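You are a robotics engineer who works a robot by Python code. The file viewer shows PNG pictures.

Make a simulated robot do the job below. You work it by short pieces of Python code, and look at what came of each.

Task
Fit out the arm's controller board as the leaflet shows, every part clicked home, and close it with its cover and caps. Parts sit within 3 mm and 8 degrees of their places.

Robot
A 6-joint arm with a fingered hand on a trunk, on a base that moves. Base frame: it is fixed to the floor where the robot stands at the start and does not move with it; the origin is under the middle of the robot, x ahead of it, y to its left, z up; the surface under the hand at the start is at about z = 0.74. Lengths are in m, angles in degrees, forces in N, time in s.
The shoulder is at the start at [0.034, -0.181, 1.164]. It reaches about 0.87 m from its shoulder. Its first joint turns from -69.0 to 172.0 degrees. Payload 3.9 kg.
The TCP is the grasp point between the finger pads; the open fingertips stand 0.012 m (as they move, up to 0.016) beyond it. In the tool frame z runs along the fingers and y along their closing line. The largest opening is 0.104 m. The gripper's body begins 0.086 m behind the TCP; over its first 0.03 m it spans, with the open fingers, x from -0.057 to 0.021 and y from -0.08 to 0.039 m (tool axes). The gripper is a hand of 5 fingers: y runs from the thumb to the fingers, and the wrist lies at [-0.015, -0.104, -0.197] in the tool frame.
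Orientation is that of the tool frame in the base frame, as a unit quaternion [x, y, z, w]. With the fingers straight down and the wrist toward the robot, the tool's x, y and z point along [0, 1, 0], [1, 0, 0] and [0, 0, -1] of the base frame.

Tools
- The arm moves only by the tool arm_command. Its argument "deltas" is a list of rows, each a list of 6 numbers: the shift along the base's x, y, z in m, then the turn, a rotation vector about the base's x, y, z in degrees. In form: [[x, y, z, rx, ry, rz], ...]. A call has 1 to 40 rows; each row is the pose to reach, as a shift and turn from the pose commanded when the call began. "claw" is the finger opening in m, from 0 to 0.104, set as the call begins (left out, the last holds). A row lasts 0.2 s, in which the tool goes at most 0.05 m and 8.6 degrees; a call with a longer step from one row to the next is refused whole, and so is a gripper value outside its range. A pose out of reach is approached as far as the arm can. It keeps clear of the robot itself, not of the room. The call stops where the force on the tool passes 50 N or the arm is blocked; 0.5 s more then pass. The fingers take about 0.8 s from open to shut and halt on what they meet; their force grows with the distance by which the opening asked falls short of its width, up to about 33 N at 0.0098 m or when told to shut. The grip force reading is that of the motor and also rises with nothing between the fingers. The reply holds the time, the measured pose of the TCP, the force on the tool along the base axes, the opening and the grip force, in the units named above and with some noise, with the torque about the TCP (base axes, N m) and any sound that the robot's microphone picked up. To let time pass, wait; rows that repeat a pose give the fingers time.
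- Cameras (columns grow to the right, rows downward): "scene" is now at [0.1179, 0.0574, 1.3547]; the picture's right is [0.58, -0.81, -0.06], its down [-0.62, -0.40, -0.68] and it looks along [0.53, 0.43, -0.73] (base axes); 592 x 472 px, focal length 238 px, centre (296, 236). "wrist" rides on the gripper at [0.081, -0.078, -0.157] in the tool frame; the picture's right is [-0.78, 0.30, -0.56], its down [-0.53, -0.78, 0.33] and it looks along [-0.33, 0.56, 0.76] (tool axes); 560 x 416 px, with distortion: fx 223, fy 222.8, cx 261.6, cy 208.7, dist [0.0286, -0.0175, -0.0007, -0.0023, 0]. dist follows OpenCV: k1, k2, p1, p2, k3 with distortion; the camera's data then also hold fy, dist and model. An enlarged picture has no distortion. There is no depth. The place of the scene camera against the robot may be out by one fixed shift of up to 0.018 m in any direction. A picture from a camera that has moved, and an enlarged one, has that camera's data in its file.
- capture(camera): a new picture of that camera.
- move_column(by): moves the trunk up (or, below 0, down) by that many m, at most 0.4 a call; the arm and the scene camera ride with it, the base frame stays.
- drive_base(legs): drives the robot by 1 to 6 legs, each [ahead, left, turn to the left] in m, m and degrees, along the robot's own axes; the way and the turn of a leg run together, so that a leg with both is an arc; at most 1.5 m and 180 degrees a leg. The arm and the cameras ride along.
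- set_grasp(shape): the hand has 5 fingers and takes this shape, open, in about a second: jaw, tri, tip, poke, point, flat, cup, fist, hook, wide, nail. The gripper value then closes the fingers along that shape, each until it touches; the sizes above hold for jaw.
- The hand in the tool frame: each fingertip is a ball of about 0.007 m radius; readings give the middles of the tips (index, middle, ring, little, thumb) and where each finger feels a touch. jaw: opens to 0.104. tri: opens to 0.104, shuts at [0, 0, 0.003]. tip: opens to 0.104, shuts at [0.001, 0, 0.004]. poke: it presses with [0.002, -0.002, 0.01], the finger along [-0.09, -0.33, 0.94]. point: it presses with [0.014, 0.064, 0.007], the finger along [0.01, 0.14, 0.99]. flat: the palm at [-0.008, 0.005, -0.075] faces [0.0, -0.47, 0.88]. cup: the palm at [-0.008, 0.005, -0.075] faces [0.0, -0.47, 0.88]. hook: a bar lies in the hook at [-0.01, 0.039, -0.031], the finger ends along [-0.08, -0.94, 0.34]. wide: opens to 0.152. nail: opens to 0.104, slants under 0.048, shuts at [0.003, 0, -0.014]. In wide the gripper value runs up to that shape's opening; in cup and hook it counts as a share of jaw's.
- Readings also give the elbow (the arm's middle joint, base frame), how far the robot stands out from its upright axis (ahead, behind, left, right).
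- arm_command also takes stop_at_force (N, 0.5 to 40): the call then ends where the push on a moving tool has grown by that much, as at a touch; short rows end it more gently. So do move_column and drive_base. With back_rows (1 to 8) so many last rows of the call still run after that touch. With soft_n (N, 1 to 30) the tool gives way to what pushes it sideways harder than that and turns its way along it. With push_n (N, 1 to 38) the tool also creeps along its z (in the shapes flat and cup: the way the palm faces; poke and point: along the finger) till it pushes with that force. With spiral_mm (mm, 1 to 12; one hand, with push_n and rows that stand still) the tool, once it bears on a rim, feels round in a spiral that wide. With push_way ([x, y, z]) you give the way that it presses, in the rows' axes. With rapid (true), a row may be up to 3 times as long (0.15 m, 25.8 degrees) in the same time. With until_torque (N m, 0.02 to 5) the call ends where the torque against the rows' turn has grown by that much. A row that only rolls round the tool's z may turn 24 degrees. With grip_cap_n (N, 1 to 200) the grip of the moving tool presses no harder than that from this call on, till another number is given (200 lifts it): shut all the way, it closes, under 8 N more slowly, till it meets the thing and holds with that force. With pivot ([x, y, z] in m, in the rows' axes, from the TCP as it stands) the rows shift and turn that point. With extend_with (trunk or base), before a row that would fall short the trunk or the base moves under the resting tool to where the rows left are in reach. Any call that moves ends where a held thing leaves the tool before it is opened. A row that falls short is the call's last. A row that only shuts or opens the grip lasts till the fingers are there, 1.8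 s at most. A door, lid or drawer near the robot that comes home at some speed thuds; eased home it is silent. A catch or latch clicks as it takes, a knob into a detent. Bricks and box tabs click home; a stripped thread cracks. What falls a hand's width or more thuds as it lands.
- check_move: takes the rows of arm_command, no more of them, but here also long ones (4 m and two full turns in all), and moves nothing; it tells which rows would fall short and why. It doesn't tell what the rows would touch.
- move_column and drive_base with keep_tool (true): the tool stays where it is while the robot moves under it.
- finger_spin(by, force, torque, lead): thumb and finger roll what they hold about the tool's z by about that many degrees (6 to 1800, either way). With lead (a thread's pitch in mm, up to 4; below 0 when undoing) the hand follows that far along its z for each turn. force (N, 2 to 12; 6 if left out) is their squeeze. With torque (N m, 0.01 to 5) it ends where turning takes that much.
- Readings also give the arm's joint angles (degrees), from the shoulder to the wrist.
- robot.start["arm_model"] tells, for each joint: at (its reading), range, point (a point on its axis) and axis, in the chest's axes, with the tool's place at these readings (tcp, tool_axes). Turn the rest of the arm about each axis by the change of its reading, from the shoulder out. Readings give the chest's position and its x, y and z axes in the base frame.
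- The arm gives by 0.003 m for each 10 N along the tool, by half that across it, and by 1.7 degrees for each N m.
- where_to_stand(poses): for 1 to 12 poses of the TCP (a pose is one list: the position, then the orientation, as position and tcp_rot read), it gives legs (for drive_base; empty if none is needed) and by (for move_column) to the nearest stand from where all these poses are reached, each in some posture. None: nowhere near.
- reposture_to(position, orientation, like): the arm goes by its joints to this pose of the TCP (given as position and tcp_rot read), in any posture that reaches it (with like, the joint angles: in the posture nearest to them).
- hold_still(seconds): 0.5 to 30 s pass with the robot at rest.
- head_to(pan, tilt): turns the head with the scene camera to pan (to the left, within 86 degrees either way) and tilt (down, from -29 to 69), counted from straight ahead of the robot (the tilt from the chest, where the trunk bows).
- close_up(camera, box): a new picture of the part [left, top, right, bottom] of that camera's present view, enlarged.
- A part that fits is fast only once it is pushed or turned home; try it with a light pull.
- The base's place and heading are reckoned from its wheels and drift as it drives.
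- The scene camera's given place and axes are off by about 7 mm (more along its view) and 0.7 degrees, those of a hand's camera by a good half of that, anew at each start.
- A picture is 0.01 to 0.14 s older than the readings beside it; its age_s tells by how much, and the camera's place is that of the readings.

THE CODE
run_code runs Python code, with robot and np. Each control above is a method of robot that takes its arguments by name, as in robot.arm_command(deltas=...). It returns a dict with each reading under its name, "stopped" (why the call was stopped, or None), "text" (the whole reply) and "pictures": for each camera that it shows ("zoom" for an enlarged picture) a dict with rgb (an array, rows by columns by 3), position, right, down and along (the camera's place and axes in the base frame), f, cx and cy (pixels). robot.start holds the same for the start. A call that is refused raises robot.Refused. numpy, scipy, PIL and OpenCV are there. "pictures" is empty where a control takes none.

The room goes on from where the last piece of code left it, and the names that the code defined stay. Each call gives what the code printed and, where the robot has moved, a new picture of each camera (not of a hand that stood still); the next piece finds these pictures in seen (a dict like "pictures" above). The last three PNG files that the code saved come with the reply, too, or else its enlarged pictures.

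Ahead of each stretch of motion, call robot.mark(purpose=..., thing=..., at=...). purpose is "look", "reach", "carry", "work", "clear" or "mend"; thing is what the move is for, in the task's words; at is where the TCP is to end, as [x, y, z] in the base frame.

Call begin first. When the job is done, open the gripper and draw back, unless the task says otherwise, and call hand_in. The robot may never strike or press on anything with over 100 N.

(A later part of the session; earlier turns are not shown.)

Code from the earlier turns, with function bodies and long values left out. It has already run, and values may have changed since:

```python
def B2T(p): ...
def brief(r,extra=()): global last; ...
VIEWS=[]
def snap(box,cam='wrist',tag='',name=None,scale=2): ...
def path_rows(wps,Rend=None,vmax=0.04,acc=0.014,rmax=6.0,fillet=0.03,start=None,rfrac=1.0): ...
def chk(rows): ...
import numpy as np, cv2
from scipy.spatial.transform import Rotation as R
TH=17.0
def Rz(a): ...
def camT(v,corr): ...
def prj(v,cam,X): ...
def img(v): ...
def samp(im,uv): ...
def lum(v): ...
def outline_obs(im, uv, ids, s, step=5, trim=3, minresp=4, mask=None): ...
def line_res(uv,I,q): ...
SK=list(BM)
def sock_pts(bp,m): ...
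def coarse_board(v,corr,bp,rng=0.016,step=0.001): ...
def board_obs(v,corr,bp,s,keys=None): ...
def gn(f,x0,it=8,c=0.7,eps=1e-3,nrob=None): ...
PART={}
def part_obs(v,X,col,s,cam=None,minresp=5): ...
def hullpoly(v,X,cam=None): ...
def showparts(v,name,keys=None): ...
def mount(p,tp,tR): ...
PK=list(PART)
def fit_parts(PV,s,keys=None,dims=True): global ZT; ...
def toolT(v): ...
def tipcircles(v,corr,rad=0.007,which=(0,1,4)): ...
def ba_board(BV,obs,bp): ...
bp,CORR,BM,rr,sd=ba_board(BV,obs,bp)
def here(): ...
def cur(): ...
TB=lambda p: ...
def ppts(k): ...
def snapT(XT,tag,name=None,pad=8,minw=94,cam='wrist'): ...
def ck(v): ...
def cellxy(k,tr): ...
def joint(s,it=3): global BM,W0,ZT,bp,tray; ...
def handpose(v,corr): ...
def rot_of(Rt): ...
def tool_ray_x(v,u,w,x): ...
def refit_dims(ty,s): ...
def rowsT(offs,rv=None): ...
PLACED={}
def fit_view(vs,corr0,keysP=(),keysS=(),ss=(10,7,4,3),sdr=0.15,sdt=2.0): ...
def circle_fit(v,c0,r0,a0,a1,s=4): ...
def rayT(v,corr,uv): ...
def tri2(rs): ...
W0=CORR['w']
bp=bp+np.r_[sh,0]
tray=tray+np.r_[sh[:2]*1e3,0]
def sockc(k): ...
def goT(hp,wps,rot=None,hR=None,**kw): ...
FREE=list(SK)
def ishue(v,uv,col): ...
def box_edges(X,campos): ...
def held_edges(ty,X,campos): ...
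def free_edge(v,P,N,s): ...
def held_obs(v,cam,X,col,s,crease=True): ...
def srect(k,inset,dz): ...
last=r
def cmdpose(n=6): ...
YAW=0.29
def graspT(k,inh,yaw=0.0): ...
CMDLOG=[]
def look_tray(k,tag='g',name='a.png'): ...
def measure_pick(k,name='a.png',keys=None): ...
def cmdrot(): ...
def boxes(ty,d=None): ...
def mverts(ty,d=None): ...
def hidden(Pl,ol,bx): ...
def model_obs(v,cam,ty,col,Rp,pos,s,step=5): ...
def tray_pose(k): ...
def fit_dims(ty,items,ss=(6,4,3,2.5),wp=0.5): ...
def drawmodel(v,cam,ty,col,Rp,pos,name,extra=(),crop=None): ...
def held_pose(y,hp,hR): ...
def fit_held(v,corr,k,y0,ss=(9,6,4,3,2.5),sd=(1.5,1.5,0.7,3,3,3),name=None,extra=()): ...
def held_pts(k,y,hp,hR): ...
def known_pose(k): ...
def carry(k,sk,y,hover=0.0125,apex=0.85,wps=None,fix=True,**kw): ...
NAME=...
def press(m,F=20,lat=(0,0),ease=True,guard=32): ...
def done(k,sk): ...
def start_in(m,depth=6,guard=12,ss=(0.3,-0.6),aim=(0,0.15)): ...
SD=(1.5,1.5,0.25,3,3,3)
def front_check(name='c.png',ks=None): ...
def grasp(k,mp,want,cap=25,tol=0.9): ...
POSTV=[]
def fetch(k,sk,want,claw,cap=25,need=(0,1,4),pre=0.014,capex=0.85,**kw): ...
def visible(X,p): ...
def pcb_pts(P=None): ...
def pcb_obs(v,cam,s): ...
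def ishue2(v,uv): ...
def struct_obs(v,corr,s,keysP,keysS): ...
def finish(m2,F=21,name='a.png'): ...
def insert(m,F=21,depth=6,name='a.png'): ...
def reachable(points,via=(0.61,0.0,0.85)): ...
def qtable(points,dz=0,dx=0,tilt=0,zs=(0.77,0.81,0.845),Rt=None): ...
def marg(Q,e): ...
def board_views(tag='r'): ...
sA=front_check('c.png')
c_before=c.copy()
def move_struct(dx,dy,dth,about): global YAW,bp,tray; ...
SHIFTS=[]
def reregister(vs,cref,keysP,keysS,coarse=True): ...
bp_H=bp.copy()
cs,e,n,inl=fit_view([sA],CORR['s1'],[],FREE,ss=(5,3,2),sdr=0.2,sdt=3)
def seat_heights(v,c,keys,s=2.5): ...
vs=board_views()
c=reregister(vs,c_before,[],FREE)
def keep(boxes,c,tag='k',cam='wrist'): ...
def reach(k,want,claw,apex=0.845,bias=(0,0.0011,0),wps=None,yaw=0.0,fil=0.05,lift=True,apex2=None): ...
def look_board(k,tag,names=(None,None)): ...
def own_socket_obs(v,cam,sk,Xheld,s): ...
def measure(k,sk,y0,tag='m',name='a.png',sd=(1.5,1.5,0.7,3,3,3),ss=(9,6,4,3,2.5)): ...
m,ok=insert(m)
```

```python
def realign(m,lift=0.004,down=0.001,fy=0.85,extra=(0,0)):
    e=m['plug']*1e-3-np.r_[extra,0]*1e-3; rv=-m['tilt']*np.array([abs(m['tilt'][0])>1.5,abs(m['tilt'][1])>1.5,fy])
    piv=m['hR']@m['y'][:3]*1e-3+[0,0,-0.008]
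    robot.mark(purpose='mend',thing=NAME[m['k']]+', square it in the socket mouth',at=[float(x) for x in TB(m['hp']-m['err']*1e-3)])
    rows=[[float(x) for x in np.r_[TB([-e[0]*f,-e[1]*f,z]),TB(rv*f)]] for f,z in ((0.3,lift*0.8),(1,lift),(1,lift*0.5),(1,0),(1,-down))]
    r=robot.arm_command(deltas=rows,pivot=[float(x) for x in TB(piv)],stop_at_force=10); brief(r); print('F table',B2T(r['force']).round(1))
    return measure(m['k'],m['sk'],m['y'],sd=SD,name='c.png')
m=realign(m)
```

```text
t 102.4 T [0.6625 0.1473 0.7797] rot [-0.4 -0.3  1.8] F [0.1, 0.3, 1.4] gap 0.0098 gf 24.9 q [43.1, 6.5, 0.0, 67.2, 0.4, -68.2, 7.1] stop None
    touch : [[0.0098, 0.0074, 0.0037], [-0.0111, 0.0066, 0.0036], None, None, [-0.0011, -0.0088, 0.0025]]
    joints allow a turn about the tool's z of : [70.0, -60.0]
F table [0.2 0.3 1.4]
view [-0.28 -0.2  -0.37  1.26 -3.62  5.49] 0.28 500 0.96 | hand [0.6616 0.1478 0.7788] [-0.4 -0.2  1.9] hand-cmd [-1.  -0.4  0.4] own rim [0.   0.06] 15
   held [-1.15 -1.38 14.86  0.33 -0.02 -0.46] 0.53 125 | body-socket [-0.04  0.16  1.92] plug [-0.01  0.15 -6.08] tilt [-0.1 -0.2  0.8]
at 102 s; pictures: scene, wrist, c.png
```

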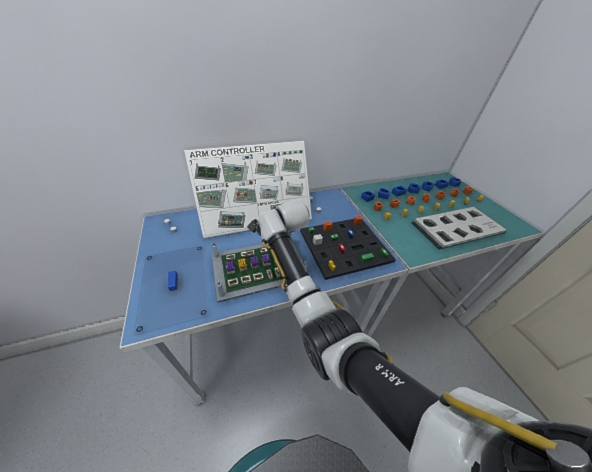

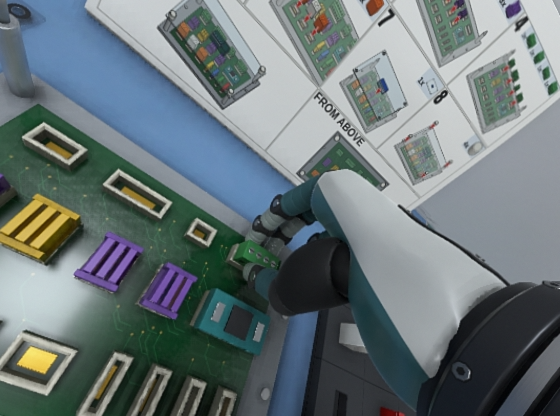

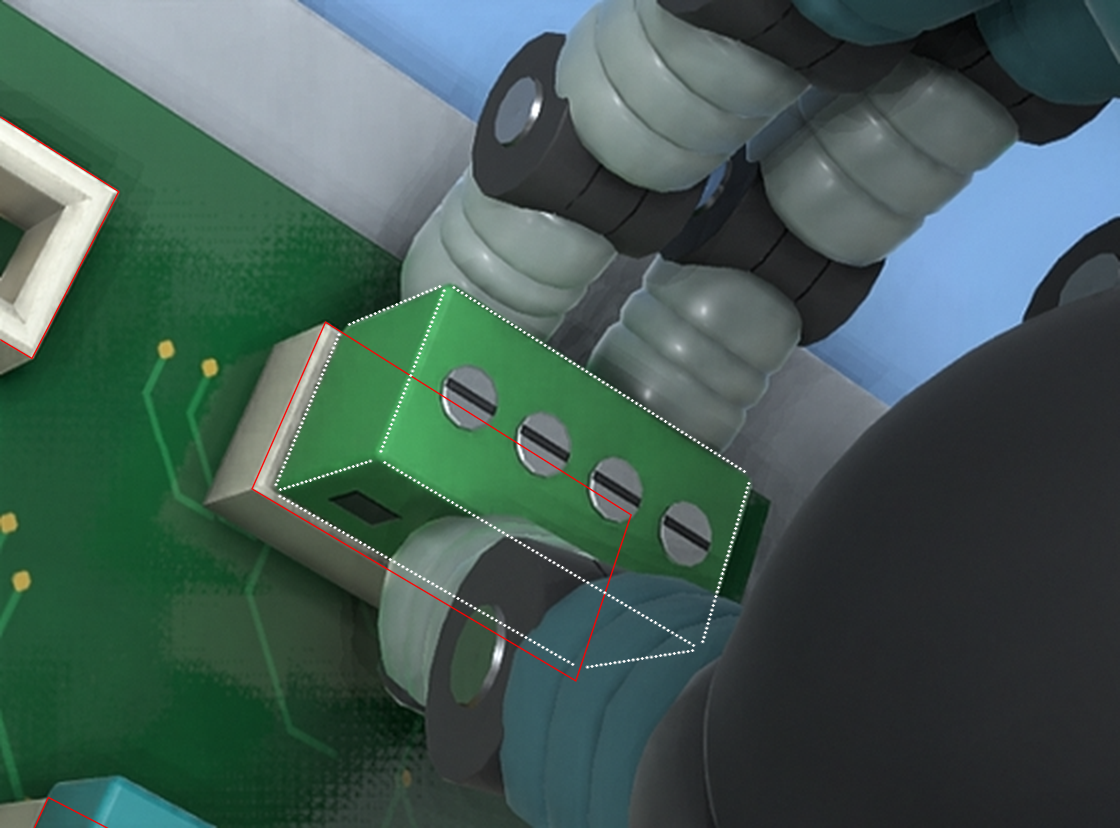

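```python
robot.mark(purpose='work',thing='4-pole terminal, press it home',at=[float(x) for x in TB(m['hp']-m['err']*1e-3)])
m,ok=finish(m,F=19)
```

```text
t 104.5 T [0.6633 0.1468 0.7782] rot [-0.5 -0.3  1.6] F [1.2, -1.6, 4.5] gap 0.009 gf 24.8 q [43.2, 6.6, 0.0, 66.7, 0.3, -67.8, 7.2] stop None
    touch : [[0.011, 0.0063, 0.0046], [-0.0088, 0.007, 0.0032], None, None, [0.0, -0.0089, 0.0019]]
    joints allow a turn about the tool's z of : [70.0, -60.0]
    heard : snap
F table [ 0.7 -1.9  4.5]
view [-0.33 -0.17 -0.35  2.37 -4.    5.72] 0.24 562 0.96 | hand [0.6623 0.1463 0.7775] [-0.4 -0.2  1.7] hand-cmd [-0.1 -1.8  2.3] own rim [-0.    0.08] 14
   held [ 0.05 -1.81 14.55 -0.07  0.08 -0.76] 0.46 126 | body-socket [ 0.16 -0.19  0.92] plug [ 0.17 -0.25 -7.08] tilt [-0.5 -0.1  0.3]
HOME
at 104 s; pictures: scene, wrist, a.png
```

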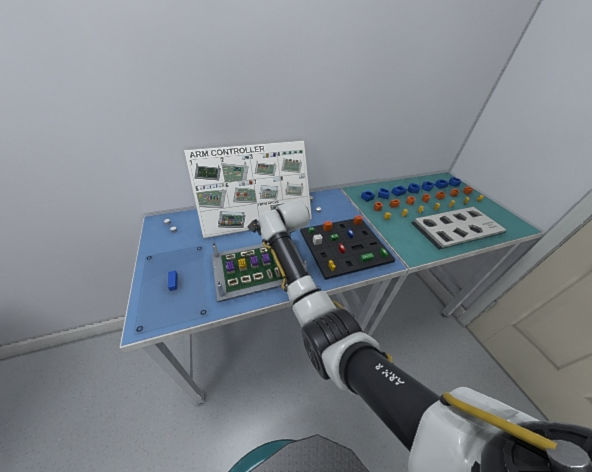

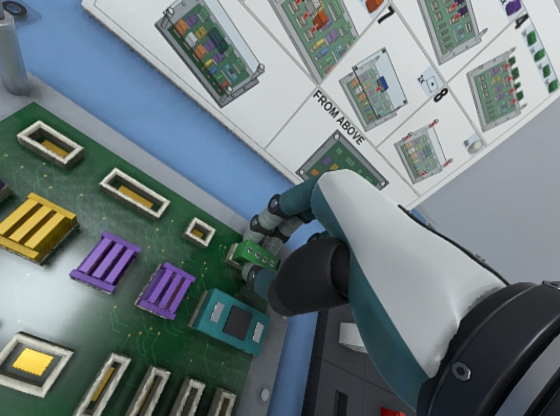

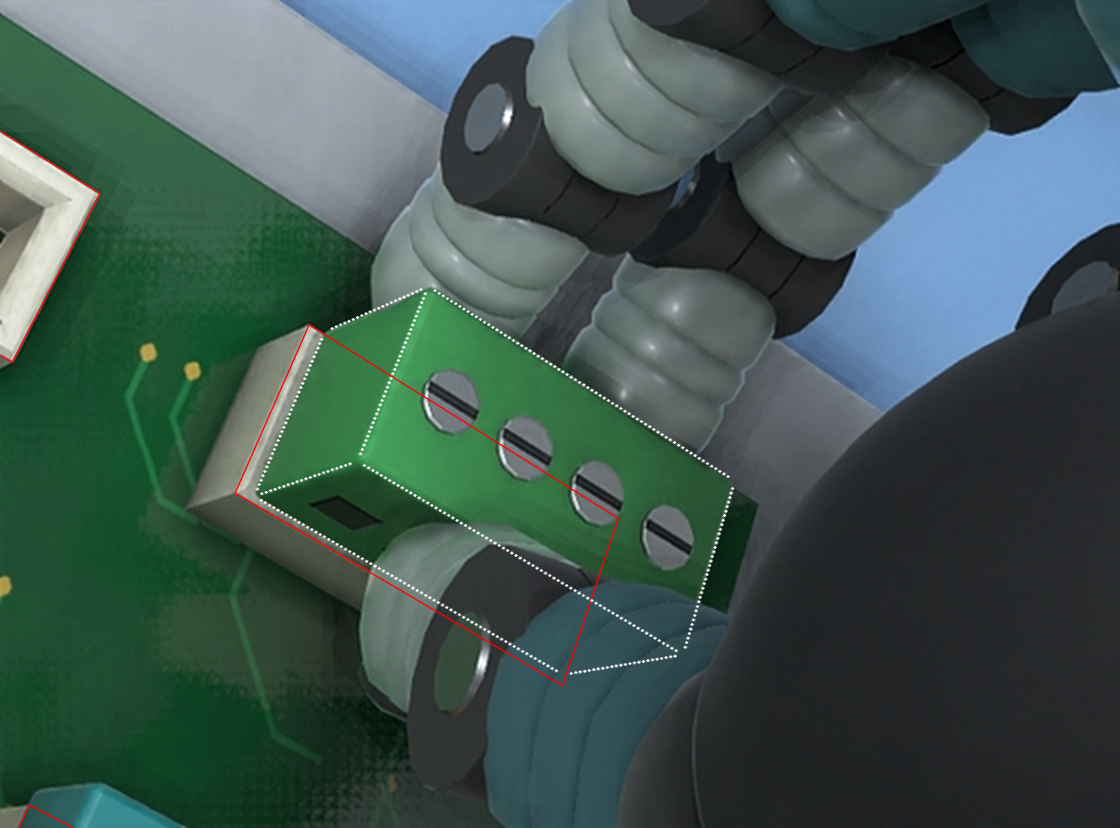

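```python
done('t4','t4')
m=fetch('t5','t5',[0.1,-0.3,15.0],0.028,cap=15,apex2=0.83,capex=0.845)
```

```text
t 107.5 T [ 0.5326 -0.1315  0.7843] rot [ 0.2 -0.1  0.8] F [0.6, 0.8, -0.7] gap 0.0295 gf 0.3 q [7.8, 56.2, 0.0, 89.6, 48.8, -55.9, 12.3] stop None
    joints allow a turn about the tool's z of : [140.0, -70.0]
    heard : pop
[[0.0089, 0.0209, 0.0041], [-0.0089, 0.0207, 0.0048], [-0.0244, -0.0069, -0.0566], [-0.0374, -0.0074, -0.062], [-0.0003, -0.0223, 0.0027]]
view [-0.25 -0.04 -0.34  1.7  -4.29  7.27] 0.53 766 0.75 | hand [ 0.5327 -0.1326  0.7841] [ 0.2 -0.   0.9] part in tool [ 0.33 -2.19 29.01] hand-cmd [ 1.4 -1.  -0. ]
t 110.5 T [ 0.5313 -0.1328  0.7698] rot [ 0.3 -0.   0.8] F [3.2, 0.7, 0.1] gap 0.0106 gf 15.0 q [7.5, 54.7, 0.0, 88.3, 47.9, -54.7, 11.4] stop None
    mean force : [1.34, 0.3, 0.51]
    touch : [[0.0083, 0.0066, 0.005], [-0.0092, 0.0065, 0.0039], None, None, [-0.0004, -0.0086, 0.0026]]
    joints allow a turn about the tool's z of : [130.0, -60.0]
[[0.0082, 0.0114, 0.0045], [-0.0088, 0.0122, 0.0042], [-0.0254, -0.0061, -0.0627], [-0.0356, -0.0077, -0.0672], [-0.0004, -0.0142, 0.0032]]
view [-0.25 -0.06 -0.46  2.21 -5.17  5.8 ] 0.6 678 0.77 | hand [ 0.5311 -0.1327  0.7703] [ 0.1 -0.1  0.9] part in tool [ 0.46 -0.62 15.18] hand-cmd [ 2.1 -1.2 -0.2]
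   held fit [ 0.17 -1.08 15.18 -1.01 -2.25 -0.52] diff [-0.29 -0.46  0.   -1.01 -2.25 -0.31] 0.42 147
t 114.0 T [0.662  0.248  0.7915] rot [1.  2.6 1.2] F [0.9, 0.0, -0.5] gap 0.01 gf 15.1 q [48.3, -4.4, 0.0, 60.8, -10.1, -69.9, 13.0] stop None
    touch : [[0.009, 0.006, 0.0039], [-0.0079, 0.0073, 0.0037], None, None, [0.0012, -0.0091, 0.0027]]
    joints allow a turn about the tool's z of : [60.0, -60.0]
view [-0.19 -0.05 -0.42  0.87 -2.71  5.15] 0.39 487 0.86 | hand [0.6606 0.2473 0.7901] [0.8 2.4 1.4] hand-cmd [-0.4 -0.9  0.8] own rim [-0.07 -0.1 ] 18
   held [ 0.59 -2.06 15.26 -0.89 -0.6   2.11] 0.6 145 | body-socket [-1.2  -0.38 12.89] plug [-1.45 -0.39  4.9 ] tilt [-0.   1.8  2.8]
at 114 s; pictures: scene, wrist, c.png, b.png, a.png
```

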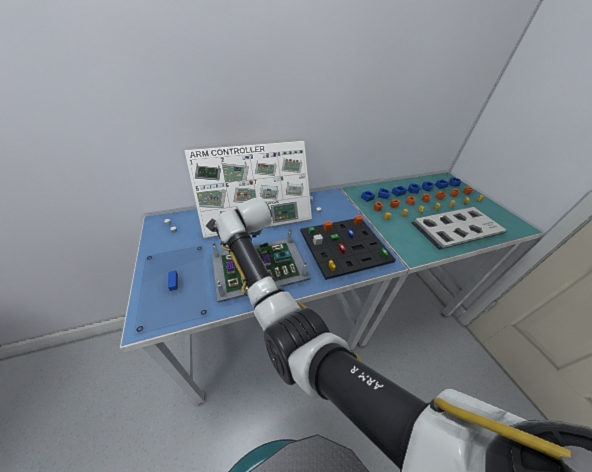

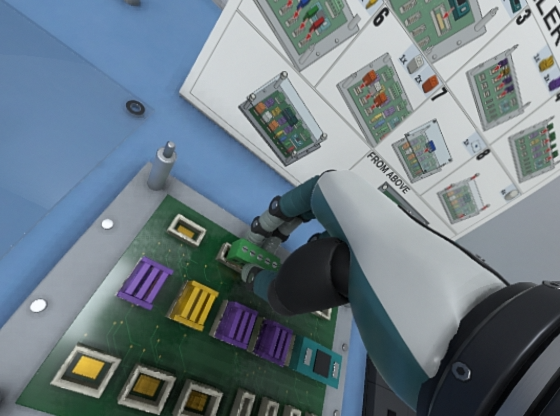

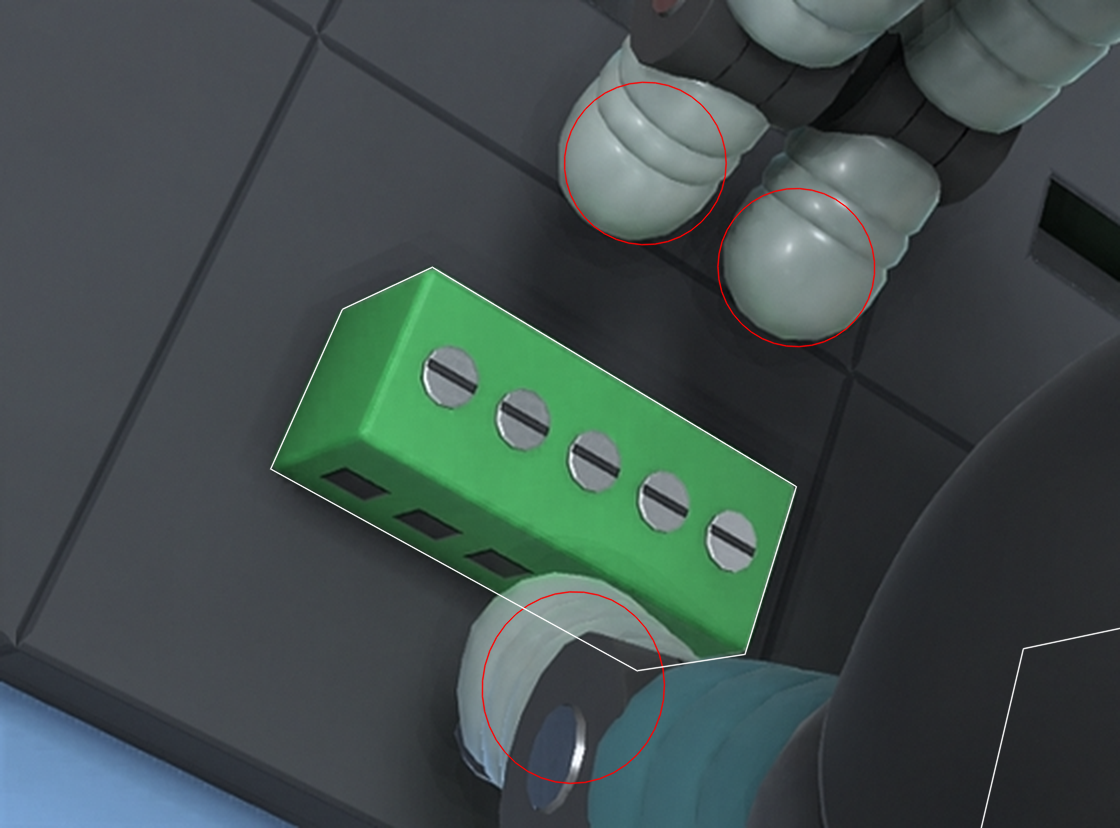

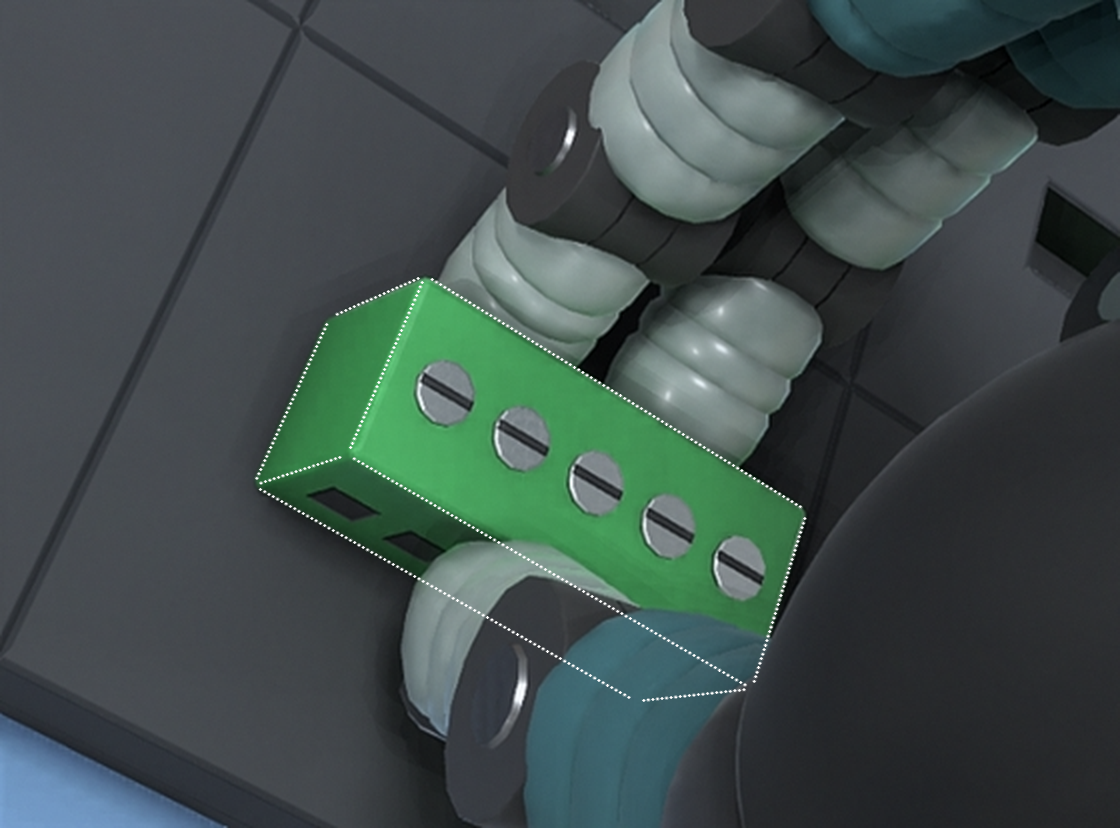

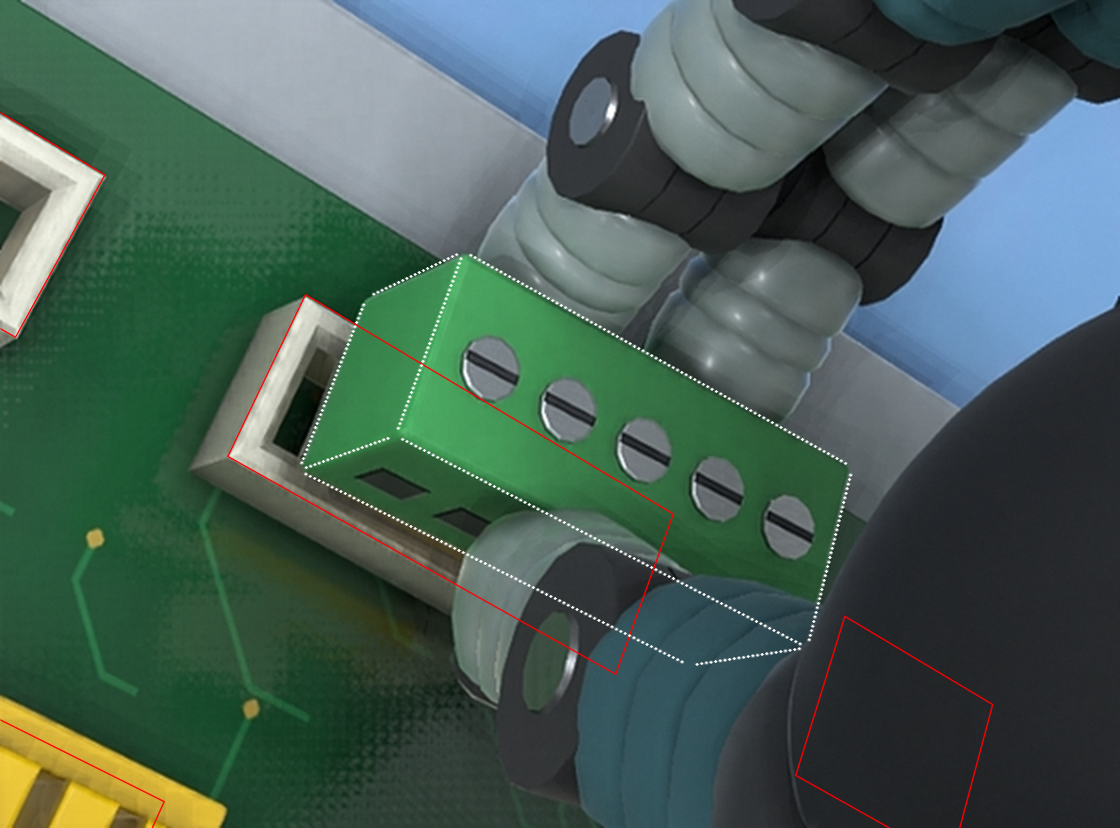

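```python
v=snap([235,228,315,292],'scene',tag='s2',name='a.png'); sM=v
v2=snap([280,270,380,344],'wrist',tag='m',name='b.png')
v3=snap([270,330,386,416],'wrist',tag='m',name='c.png')
```

```text
at 114 s; pictures: a.png, b.png, c.png
```

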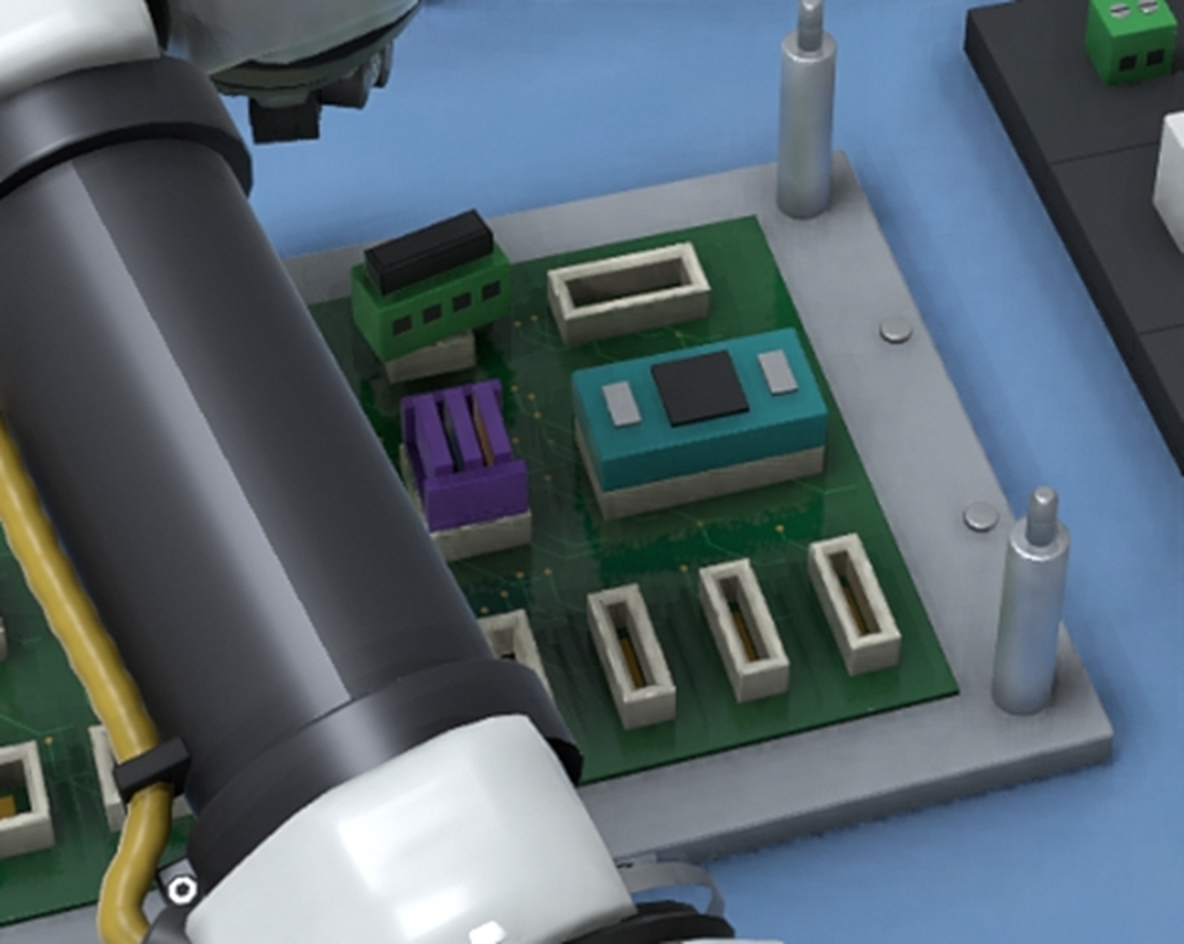

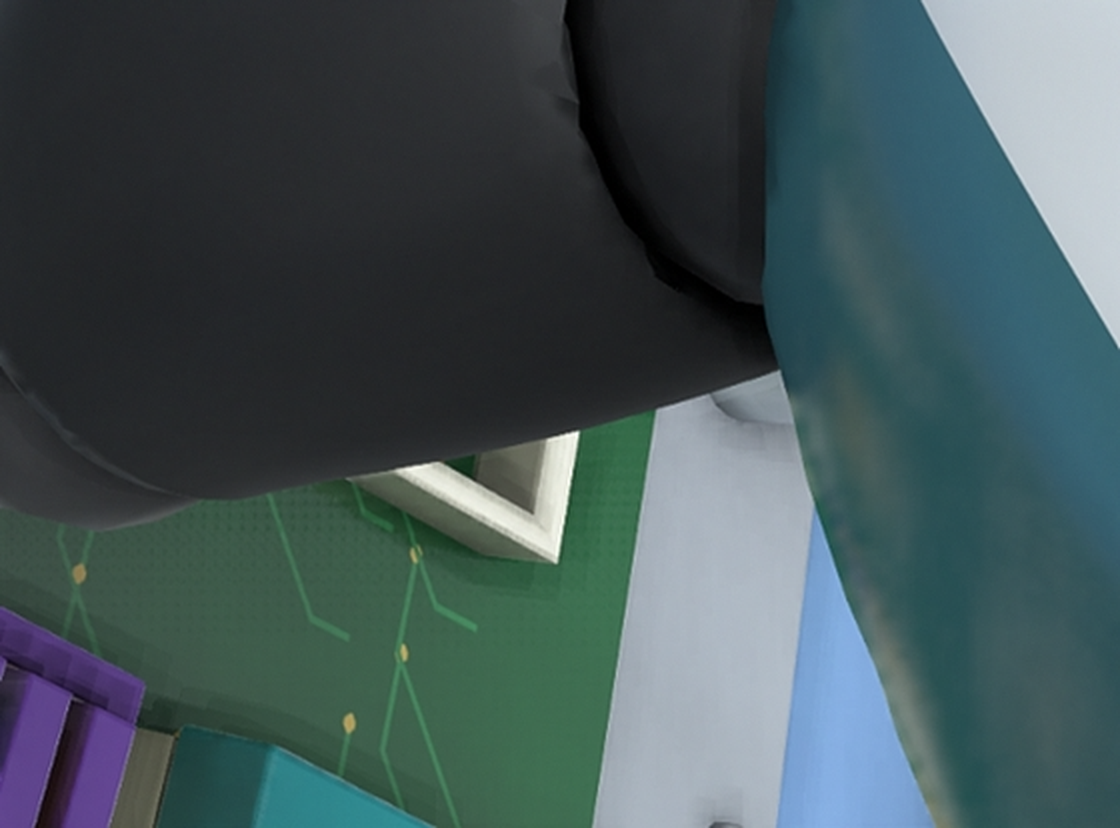

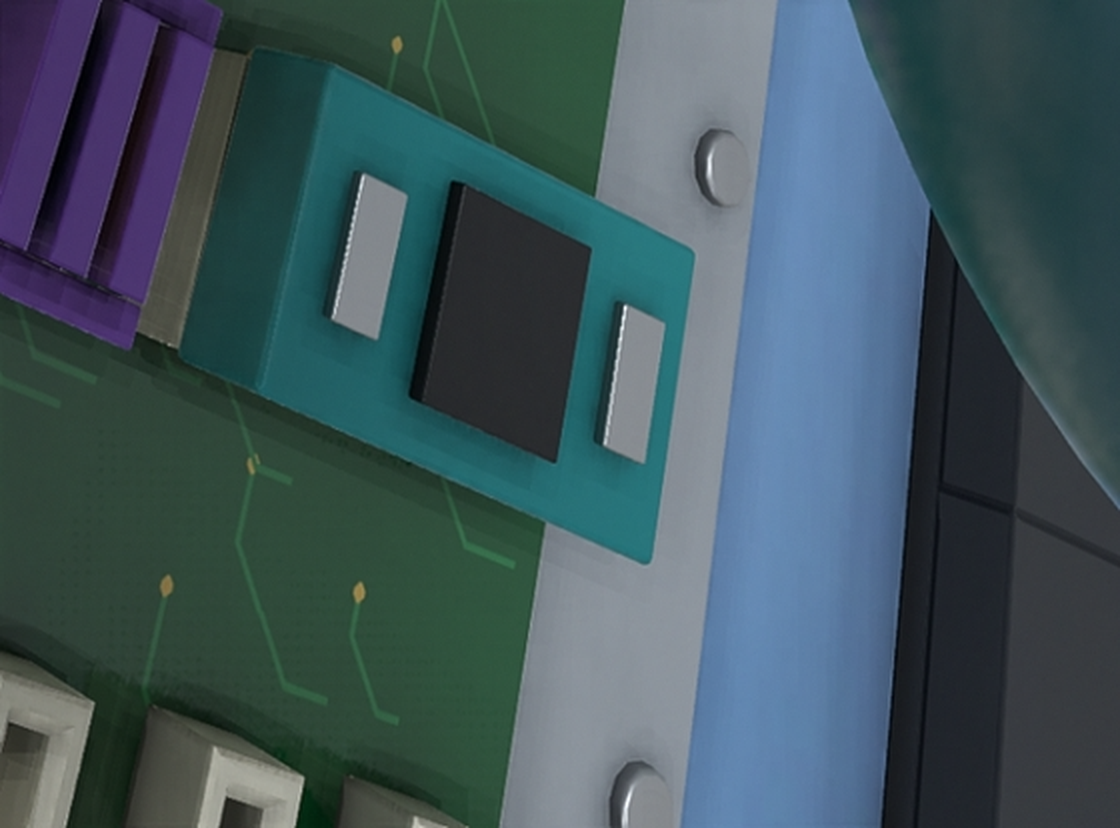

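```python
del PLACED['t4']; FREE.append('t4'); FREE.remove('t2')
def start_in(m,depth=6,guard=12,ss=(-0.2,-0.5),aim=(0,0.15),fy=0.7):
    """centre the plug, straighten the part and lower it into the socket's mouth"""
    off=(m['hp']-m['cp'])*1e3
    e=(m['plug']+np.r_[0.5*(np.array(ss)-off[:2])-np.array(aim),0])*1e-3; dz=-(e[2]+depth*1e-3)
    rv=-m['tilt']*(np.abs(m['tilt'])>1.2)*[1,1,fy]
    piv=m['hR']@m['y'][:3]*1e-3+[0,0,-0.008]
    robot.mark(purpose='work',thing=NAME[m['k']]+' into its socket',at=[float(x) for x in TB(m['hp']-m['err']*1e-3)])
    first=min(0.001,max(0,e[2]-0.002)); n=int(np.ceil(-(dz+first)/0.0022))
    rows=[[float(x) for x in np.r_[TB([-e[0],-e[1],z]),TB(rv)]] for z in np.linspace(-first,dz,n+1)]
    r=robot.arm_command(deltas=rows,pivot=[float(x) for x in TB(piv)],stop_at_force=guard); brief(r); print('F table',B2T(r['force']).round(1)); return r
def press(m,F=20,lat=(0,0),ease=True,guard=32,cap=None):
    """press to about F newtons on the seat, then ease the load off"""
    zseat=m['hp'][2]-m['err'][2]*1e-3+0.0002
    dz=zseat-0.0007*F-m['cp'][2]; n=max(2,int(np.ceil(-dz/0.003)))
    offs=[[lat[0],lat[1],z] for z in np.linspace(0,dz,n+1)[1:]]; offs+=[offs[-1]]
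    if ease:
        up=zseat-0.0012-m['cp'][2]; offs+=[[lat[0],lat[1],z] for z in np.linspace(dz,up,4)[1:]]
    kw=dict(grip_cap_n=cap) if cap else {}
    r=robot.arm_command(deltas=rowsT(offs),stop_at_force=guard,**kw); brief(r); print('F table',B2T(r['force']).round(1)); return r
def finish(m2,F=19,name='a.png',cap=None):
    k,sk=m2['k'],m2['sk']; Ft=B2T(last['force']); lat=np.clip(Ft[:2]*0.0003,-0.0008,0.0008)
    robot.mark(purpose='work',thing=NAME[k]+', press it home',at=[float(x) for x in TB(m2['hp']-m2['err']*1e-3)])
    r=press(m2,F=F,lat=lat,cap=cap); m3=measure(k,sk,m2['y'],sd=(1.5,1.5,0.7,3,3,3),name=name)
    ok='snap' in str(r.get('heard')) or 'click' in str(r.get('heard'))
    print('HOME' if ok else 'NO SNAP'); return m3,ok
def entered(m2): return m2['plug'][2]<-2.2 or (m2['plug'][2]<-0.6 and np.abs(m2['plug'][:2]).max()<0.6 and np.abs(m2['tilt']).max()<1.8)
def insert(m,F=19,depth=6,name='a.png',cap=None):
    k,sk=m['k'],m['sk']
    r=start_in(m,depth=depth); m2=measure(k,sk,m['y'],sd=SD,name='c.png')
    if not entered(m2): print('NOT ENTERED'); return m2,False
    return finish(m2,F,name,cap)
m,ok=insert(m,cap=19)
```

```text
t 115.5 T [0.6632 0.2484 0.7793] rot [ 1.   0.6 -0.7] F [0.8, -0.4, 1.5] gap 0.0104 gf 15.1 q [46.7, -4.9, 0.0, 60.6, -12.3, -66.7, 15.9] stop None
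    touch : [[0.0092, 0.0062, 0.004], [-0.0087, 0.0071, 0.0037], None, None, [0.0011, -0.0096, 0.0034]]
    joints allow a turn about the tool's z of : [60.0, -60.0]
F table [ 0.6 -0.6  1.5]
view [-0.22 -0.06 -0.39  1.82 -3.87  6.42] 0.4 353 0.79 | hand [0.6615 0.2478 0.7791] [ 1.   0.7 -0.7] hand-cmd [-0.1 -0.5  0.5] own rim [ 0.05 -0.02] 15
   held [ 0.16 -1.96 15.27 -2.07 -1.    2.15] 0.51 145 | body-socket [ 0.19 -0.12  1.82] plug [ 0.24 -0.26 -6.18] tilt [-1.1 -0.3  0.8]
t 117.6 T [0.6635 0.248  0.7778] rot [ 1.1  0.6 -0.7] F [-1.3, 0.4, 3.6] gap 0.0103 gf 18.8 q [46.8, -4.7, 0.0, 60.2, -12.1, -66.3, 16.0] stop None
    touch : [[0.0089, 0.0061, 0.0041], [-0.009, 0.0062, 0.0034], None, None, [0.001, -0.0102, 0.0022]]
    joints allow a turn about the tool's z of : [60.0, -60.0]
    heard : snap
F table [-1.1  0.8  3.6]
view [-0.21  0.01 -0.39  0.99 -4.03  5.99] 0.4 341 0.84 | hand [0.662  0.2475 0.7775] [ 1.2  0.7 -0.8] hand-cmd [ 0.1 -0.7  1.1] own rim [-0.02 -0.02] 16
   held [ 0.06 -2.51 15.06 -1.94 -0.87  0.26] 0.46 147 | body-socket [ 0.22 -0.46  0.44] plug [ 0.25 -0.56 -7.56] tilt [-0.8 -0.2 -1.2]
HOME
at 118 s; pictures: scene, wrist, c.png, a.png
```

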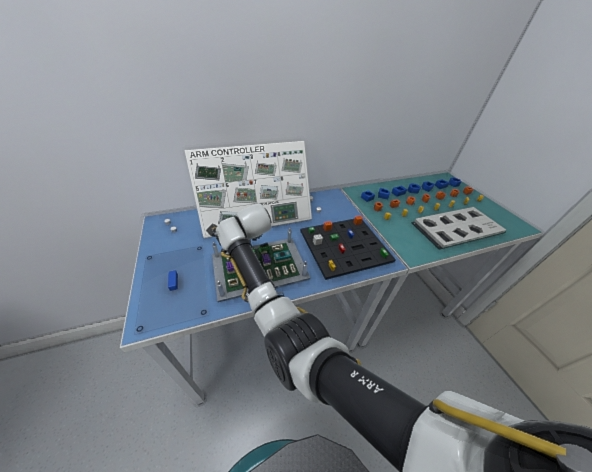

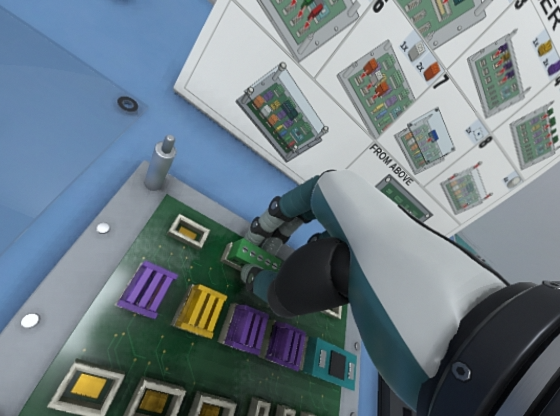

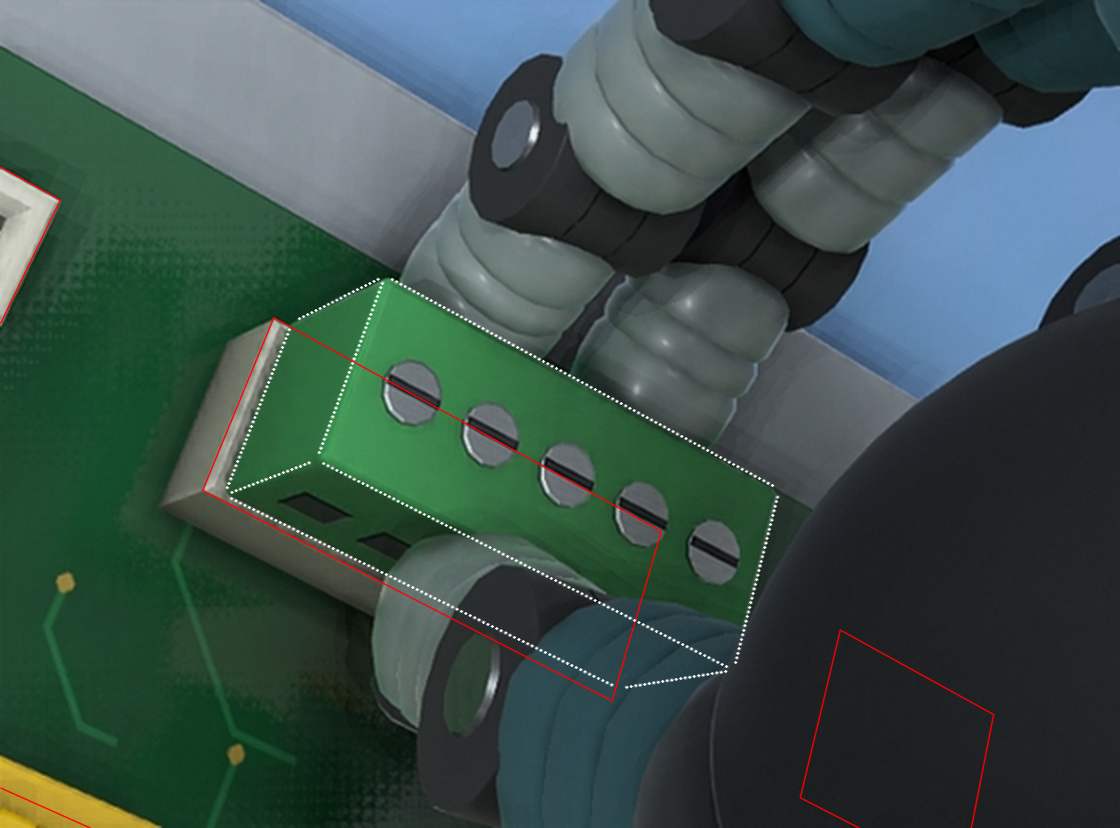

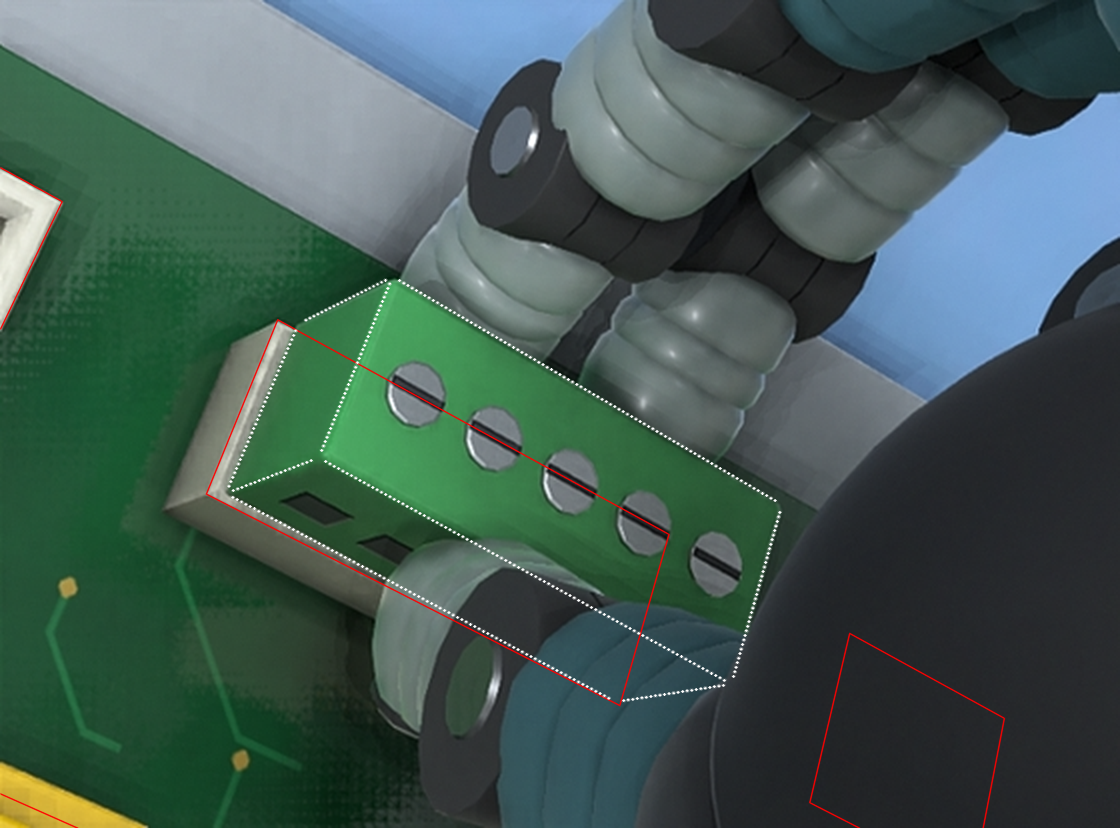

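```python
def letgo(k,claw):
    robot.mark(purpose='clear',thing=NAME[k],at=[float(x) for x in TB(cmdpose()[0]+[0,0,0.05])])
    r=robot.arm_command(deltas=[[0.0]*6],claw=claw); brief(r); print(r['fingertips']); return r
r=letgo('t5',0.029)
v=snapT(sock_pts(bp,BM['t5'])+[0,0,0.012],'m',minw=130,name='a.png')
```

```text
t 119.3 T [0.6635 0.2476 0.7779] rot [ 1.   0.7 -0.7] F [-0.6, -0.9, 0.6] gap 0.0301 gf 0.0 q [46.7, -4.7, 0.0, 60.3, -12.1, -66.5, 15.8] stop None
    mean force : [0.03, 0.2, 0.15]
    joints allow a turn about the tool's z of : [60.0, -60.0]
[[0.0088, 0.0229, 0.0041], [-0.0085, 0.0216, 0.004], [-0.0251, -0.0074, -0.0558], [-0.0373, -0.0082, -0.0629], [-0.0007, -0.0238, 0.0025]]
at 119 s; pictures: scene, wrist, a.png
```

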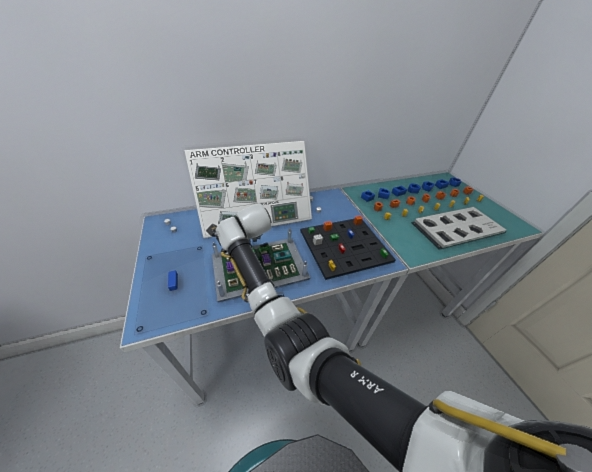

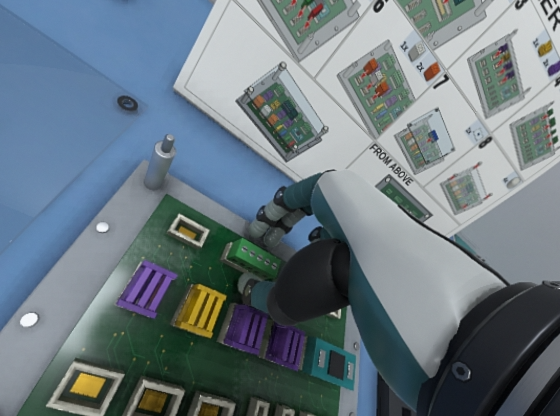

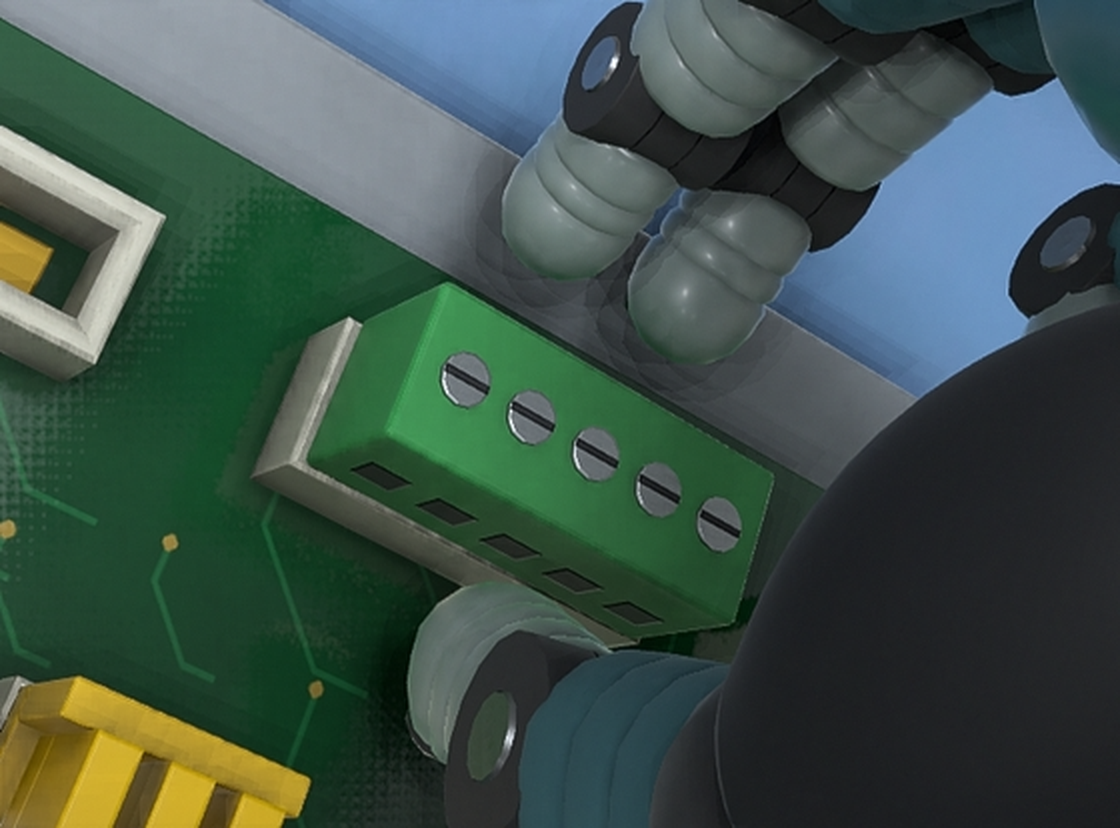

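```python
m=measure('t5','t5',m['y'],sd=(1.5,1.5,1.5,3,3,3),name=None)
done('t5','t5')
r=reach('t3',[0.1,-0.8,15.0],0.029,bias=(-0.0005,0.001,0.014))
mp=measure_pick('t3',name='c.png')
def front_view(ks=None,name='b.png'):
    X=np.concatenate([sock_pts(bp,BM[k]) for k in (ks or SK)]); return snapT(np.r_[X,X+[0,0,0.02]],'s2',cam='scene',minw=50,pad=4,name=name)
sM=front_view(name=None)
cs=CORR['s1'].copy(); sc=[]
for dx in range(-12,13,2):
    for dy in range(-12,13,2):
        c=cs+[0,0,0,dx,dy,0]; o=board_obs(sM,c,bp,2,FREE); sc.append((sum(len(q) for _,_,q in o),dx,dy))
print(max(sc)); cs=cs+np.r_[0,0,0,max(sc)[1:],0]
cs,e,n,inl=fit_view([sM],cs,[],FREE,ss=(4,3,2),sdr=0.3,sdt=5); print(cs.round(2),e,n); CORR['s2']=cs
_=seat_heights(sM,cs,list(PLACED))
sM2=front_view(['t5','t4','mc'])
```

```text
view [-0.19  0.02 -0.39  0.98 -3.94  5.9 ] 0.43 364 0.83 | hand [0.662  0.2471 0.7776] [ 1.1  0.7 -0.7] hand-cmd [ 0.1 -1.2  1.5] own rim [-0.04 -0.04] 16
   held [ 0.36 -2.42 15.21 -2.04 -0.64  0.32] 0.42 204 | body-socket [ 0.26 -0.6   0.41] plug [ 0.24 -0.74 -7.59] tilt [-1.   0.1 -1. ]
t 122.7 T [ 0.6512 -0.0643  0.7838] rot [-0.5  0.2  0.8] F [-1.0, 0.9, -1.4] gap 0.03 gf 0.0 q [42.5, 30.9, 0.0, 60.8, 26.9, -64.4, -4.7] stop None
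    joints allow a turn about the tool's z of : [80.0, -30.0]
[[0.0075, 0.0219, 0.0036], [-0.0085, 0.0216, 0.004], [-0.0251, -0.0074, -0.0558], [-0.0373, -0.0082, -0.0615], [-0.0007, -0.0238, 0.0025]]
view [ 0.14  0.08 -0.41 -0.12 -2.12  5.67] 0.6 606 0.71 | hand [ 0.6507 -0.0654  0.7846] [-0.6 -0.2  1. ] part in tool [ 0.87 -1.09 29.5 ] hand-cmd [ 0.4 -1.4  0.5]
(267, -2, 2)
[ -0.42  -0.22  -0.59 -11.18  -1.6   13.21] 0.09309683116187717 290
mc height, roll, side [0.8  0.75 0.19] 152
p4 height, roll, side [ 0.39 -0.09 -0.19] 186
p3 height, roll, side [ 0.56 -0.41 -0.2 ] 189
yd height, roll, side [0.54 0.95 0.26] 208
p1 height, roll, side [ 0.53  0.25 -0.42] 207
t5 height, roll, side [ 0.75  0.83 -0.07] 125
at 123 s; pictures: scene, wrist, c.png, b.png
```

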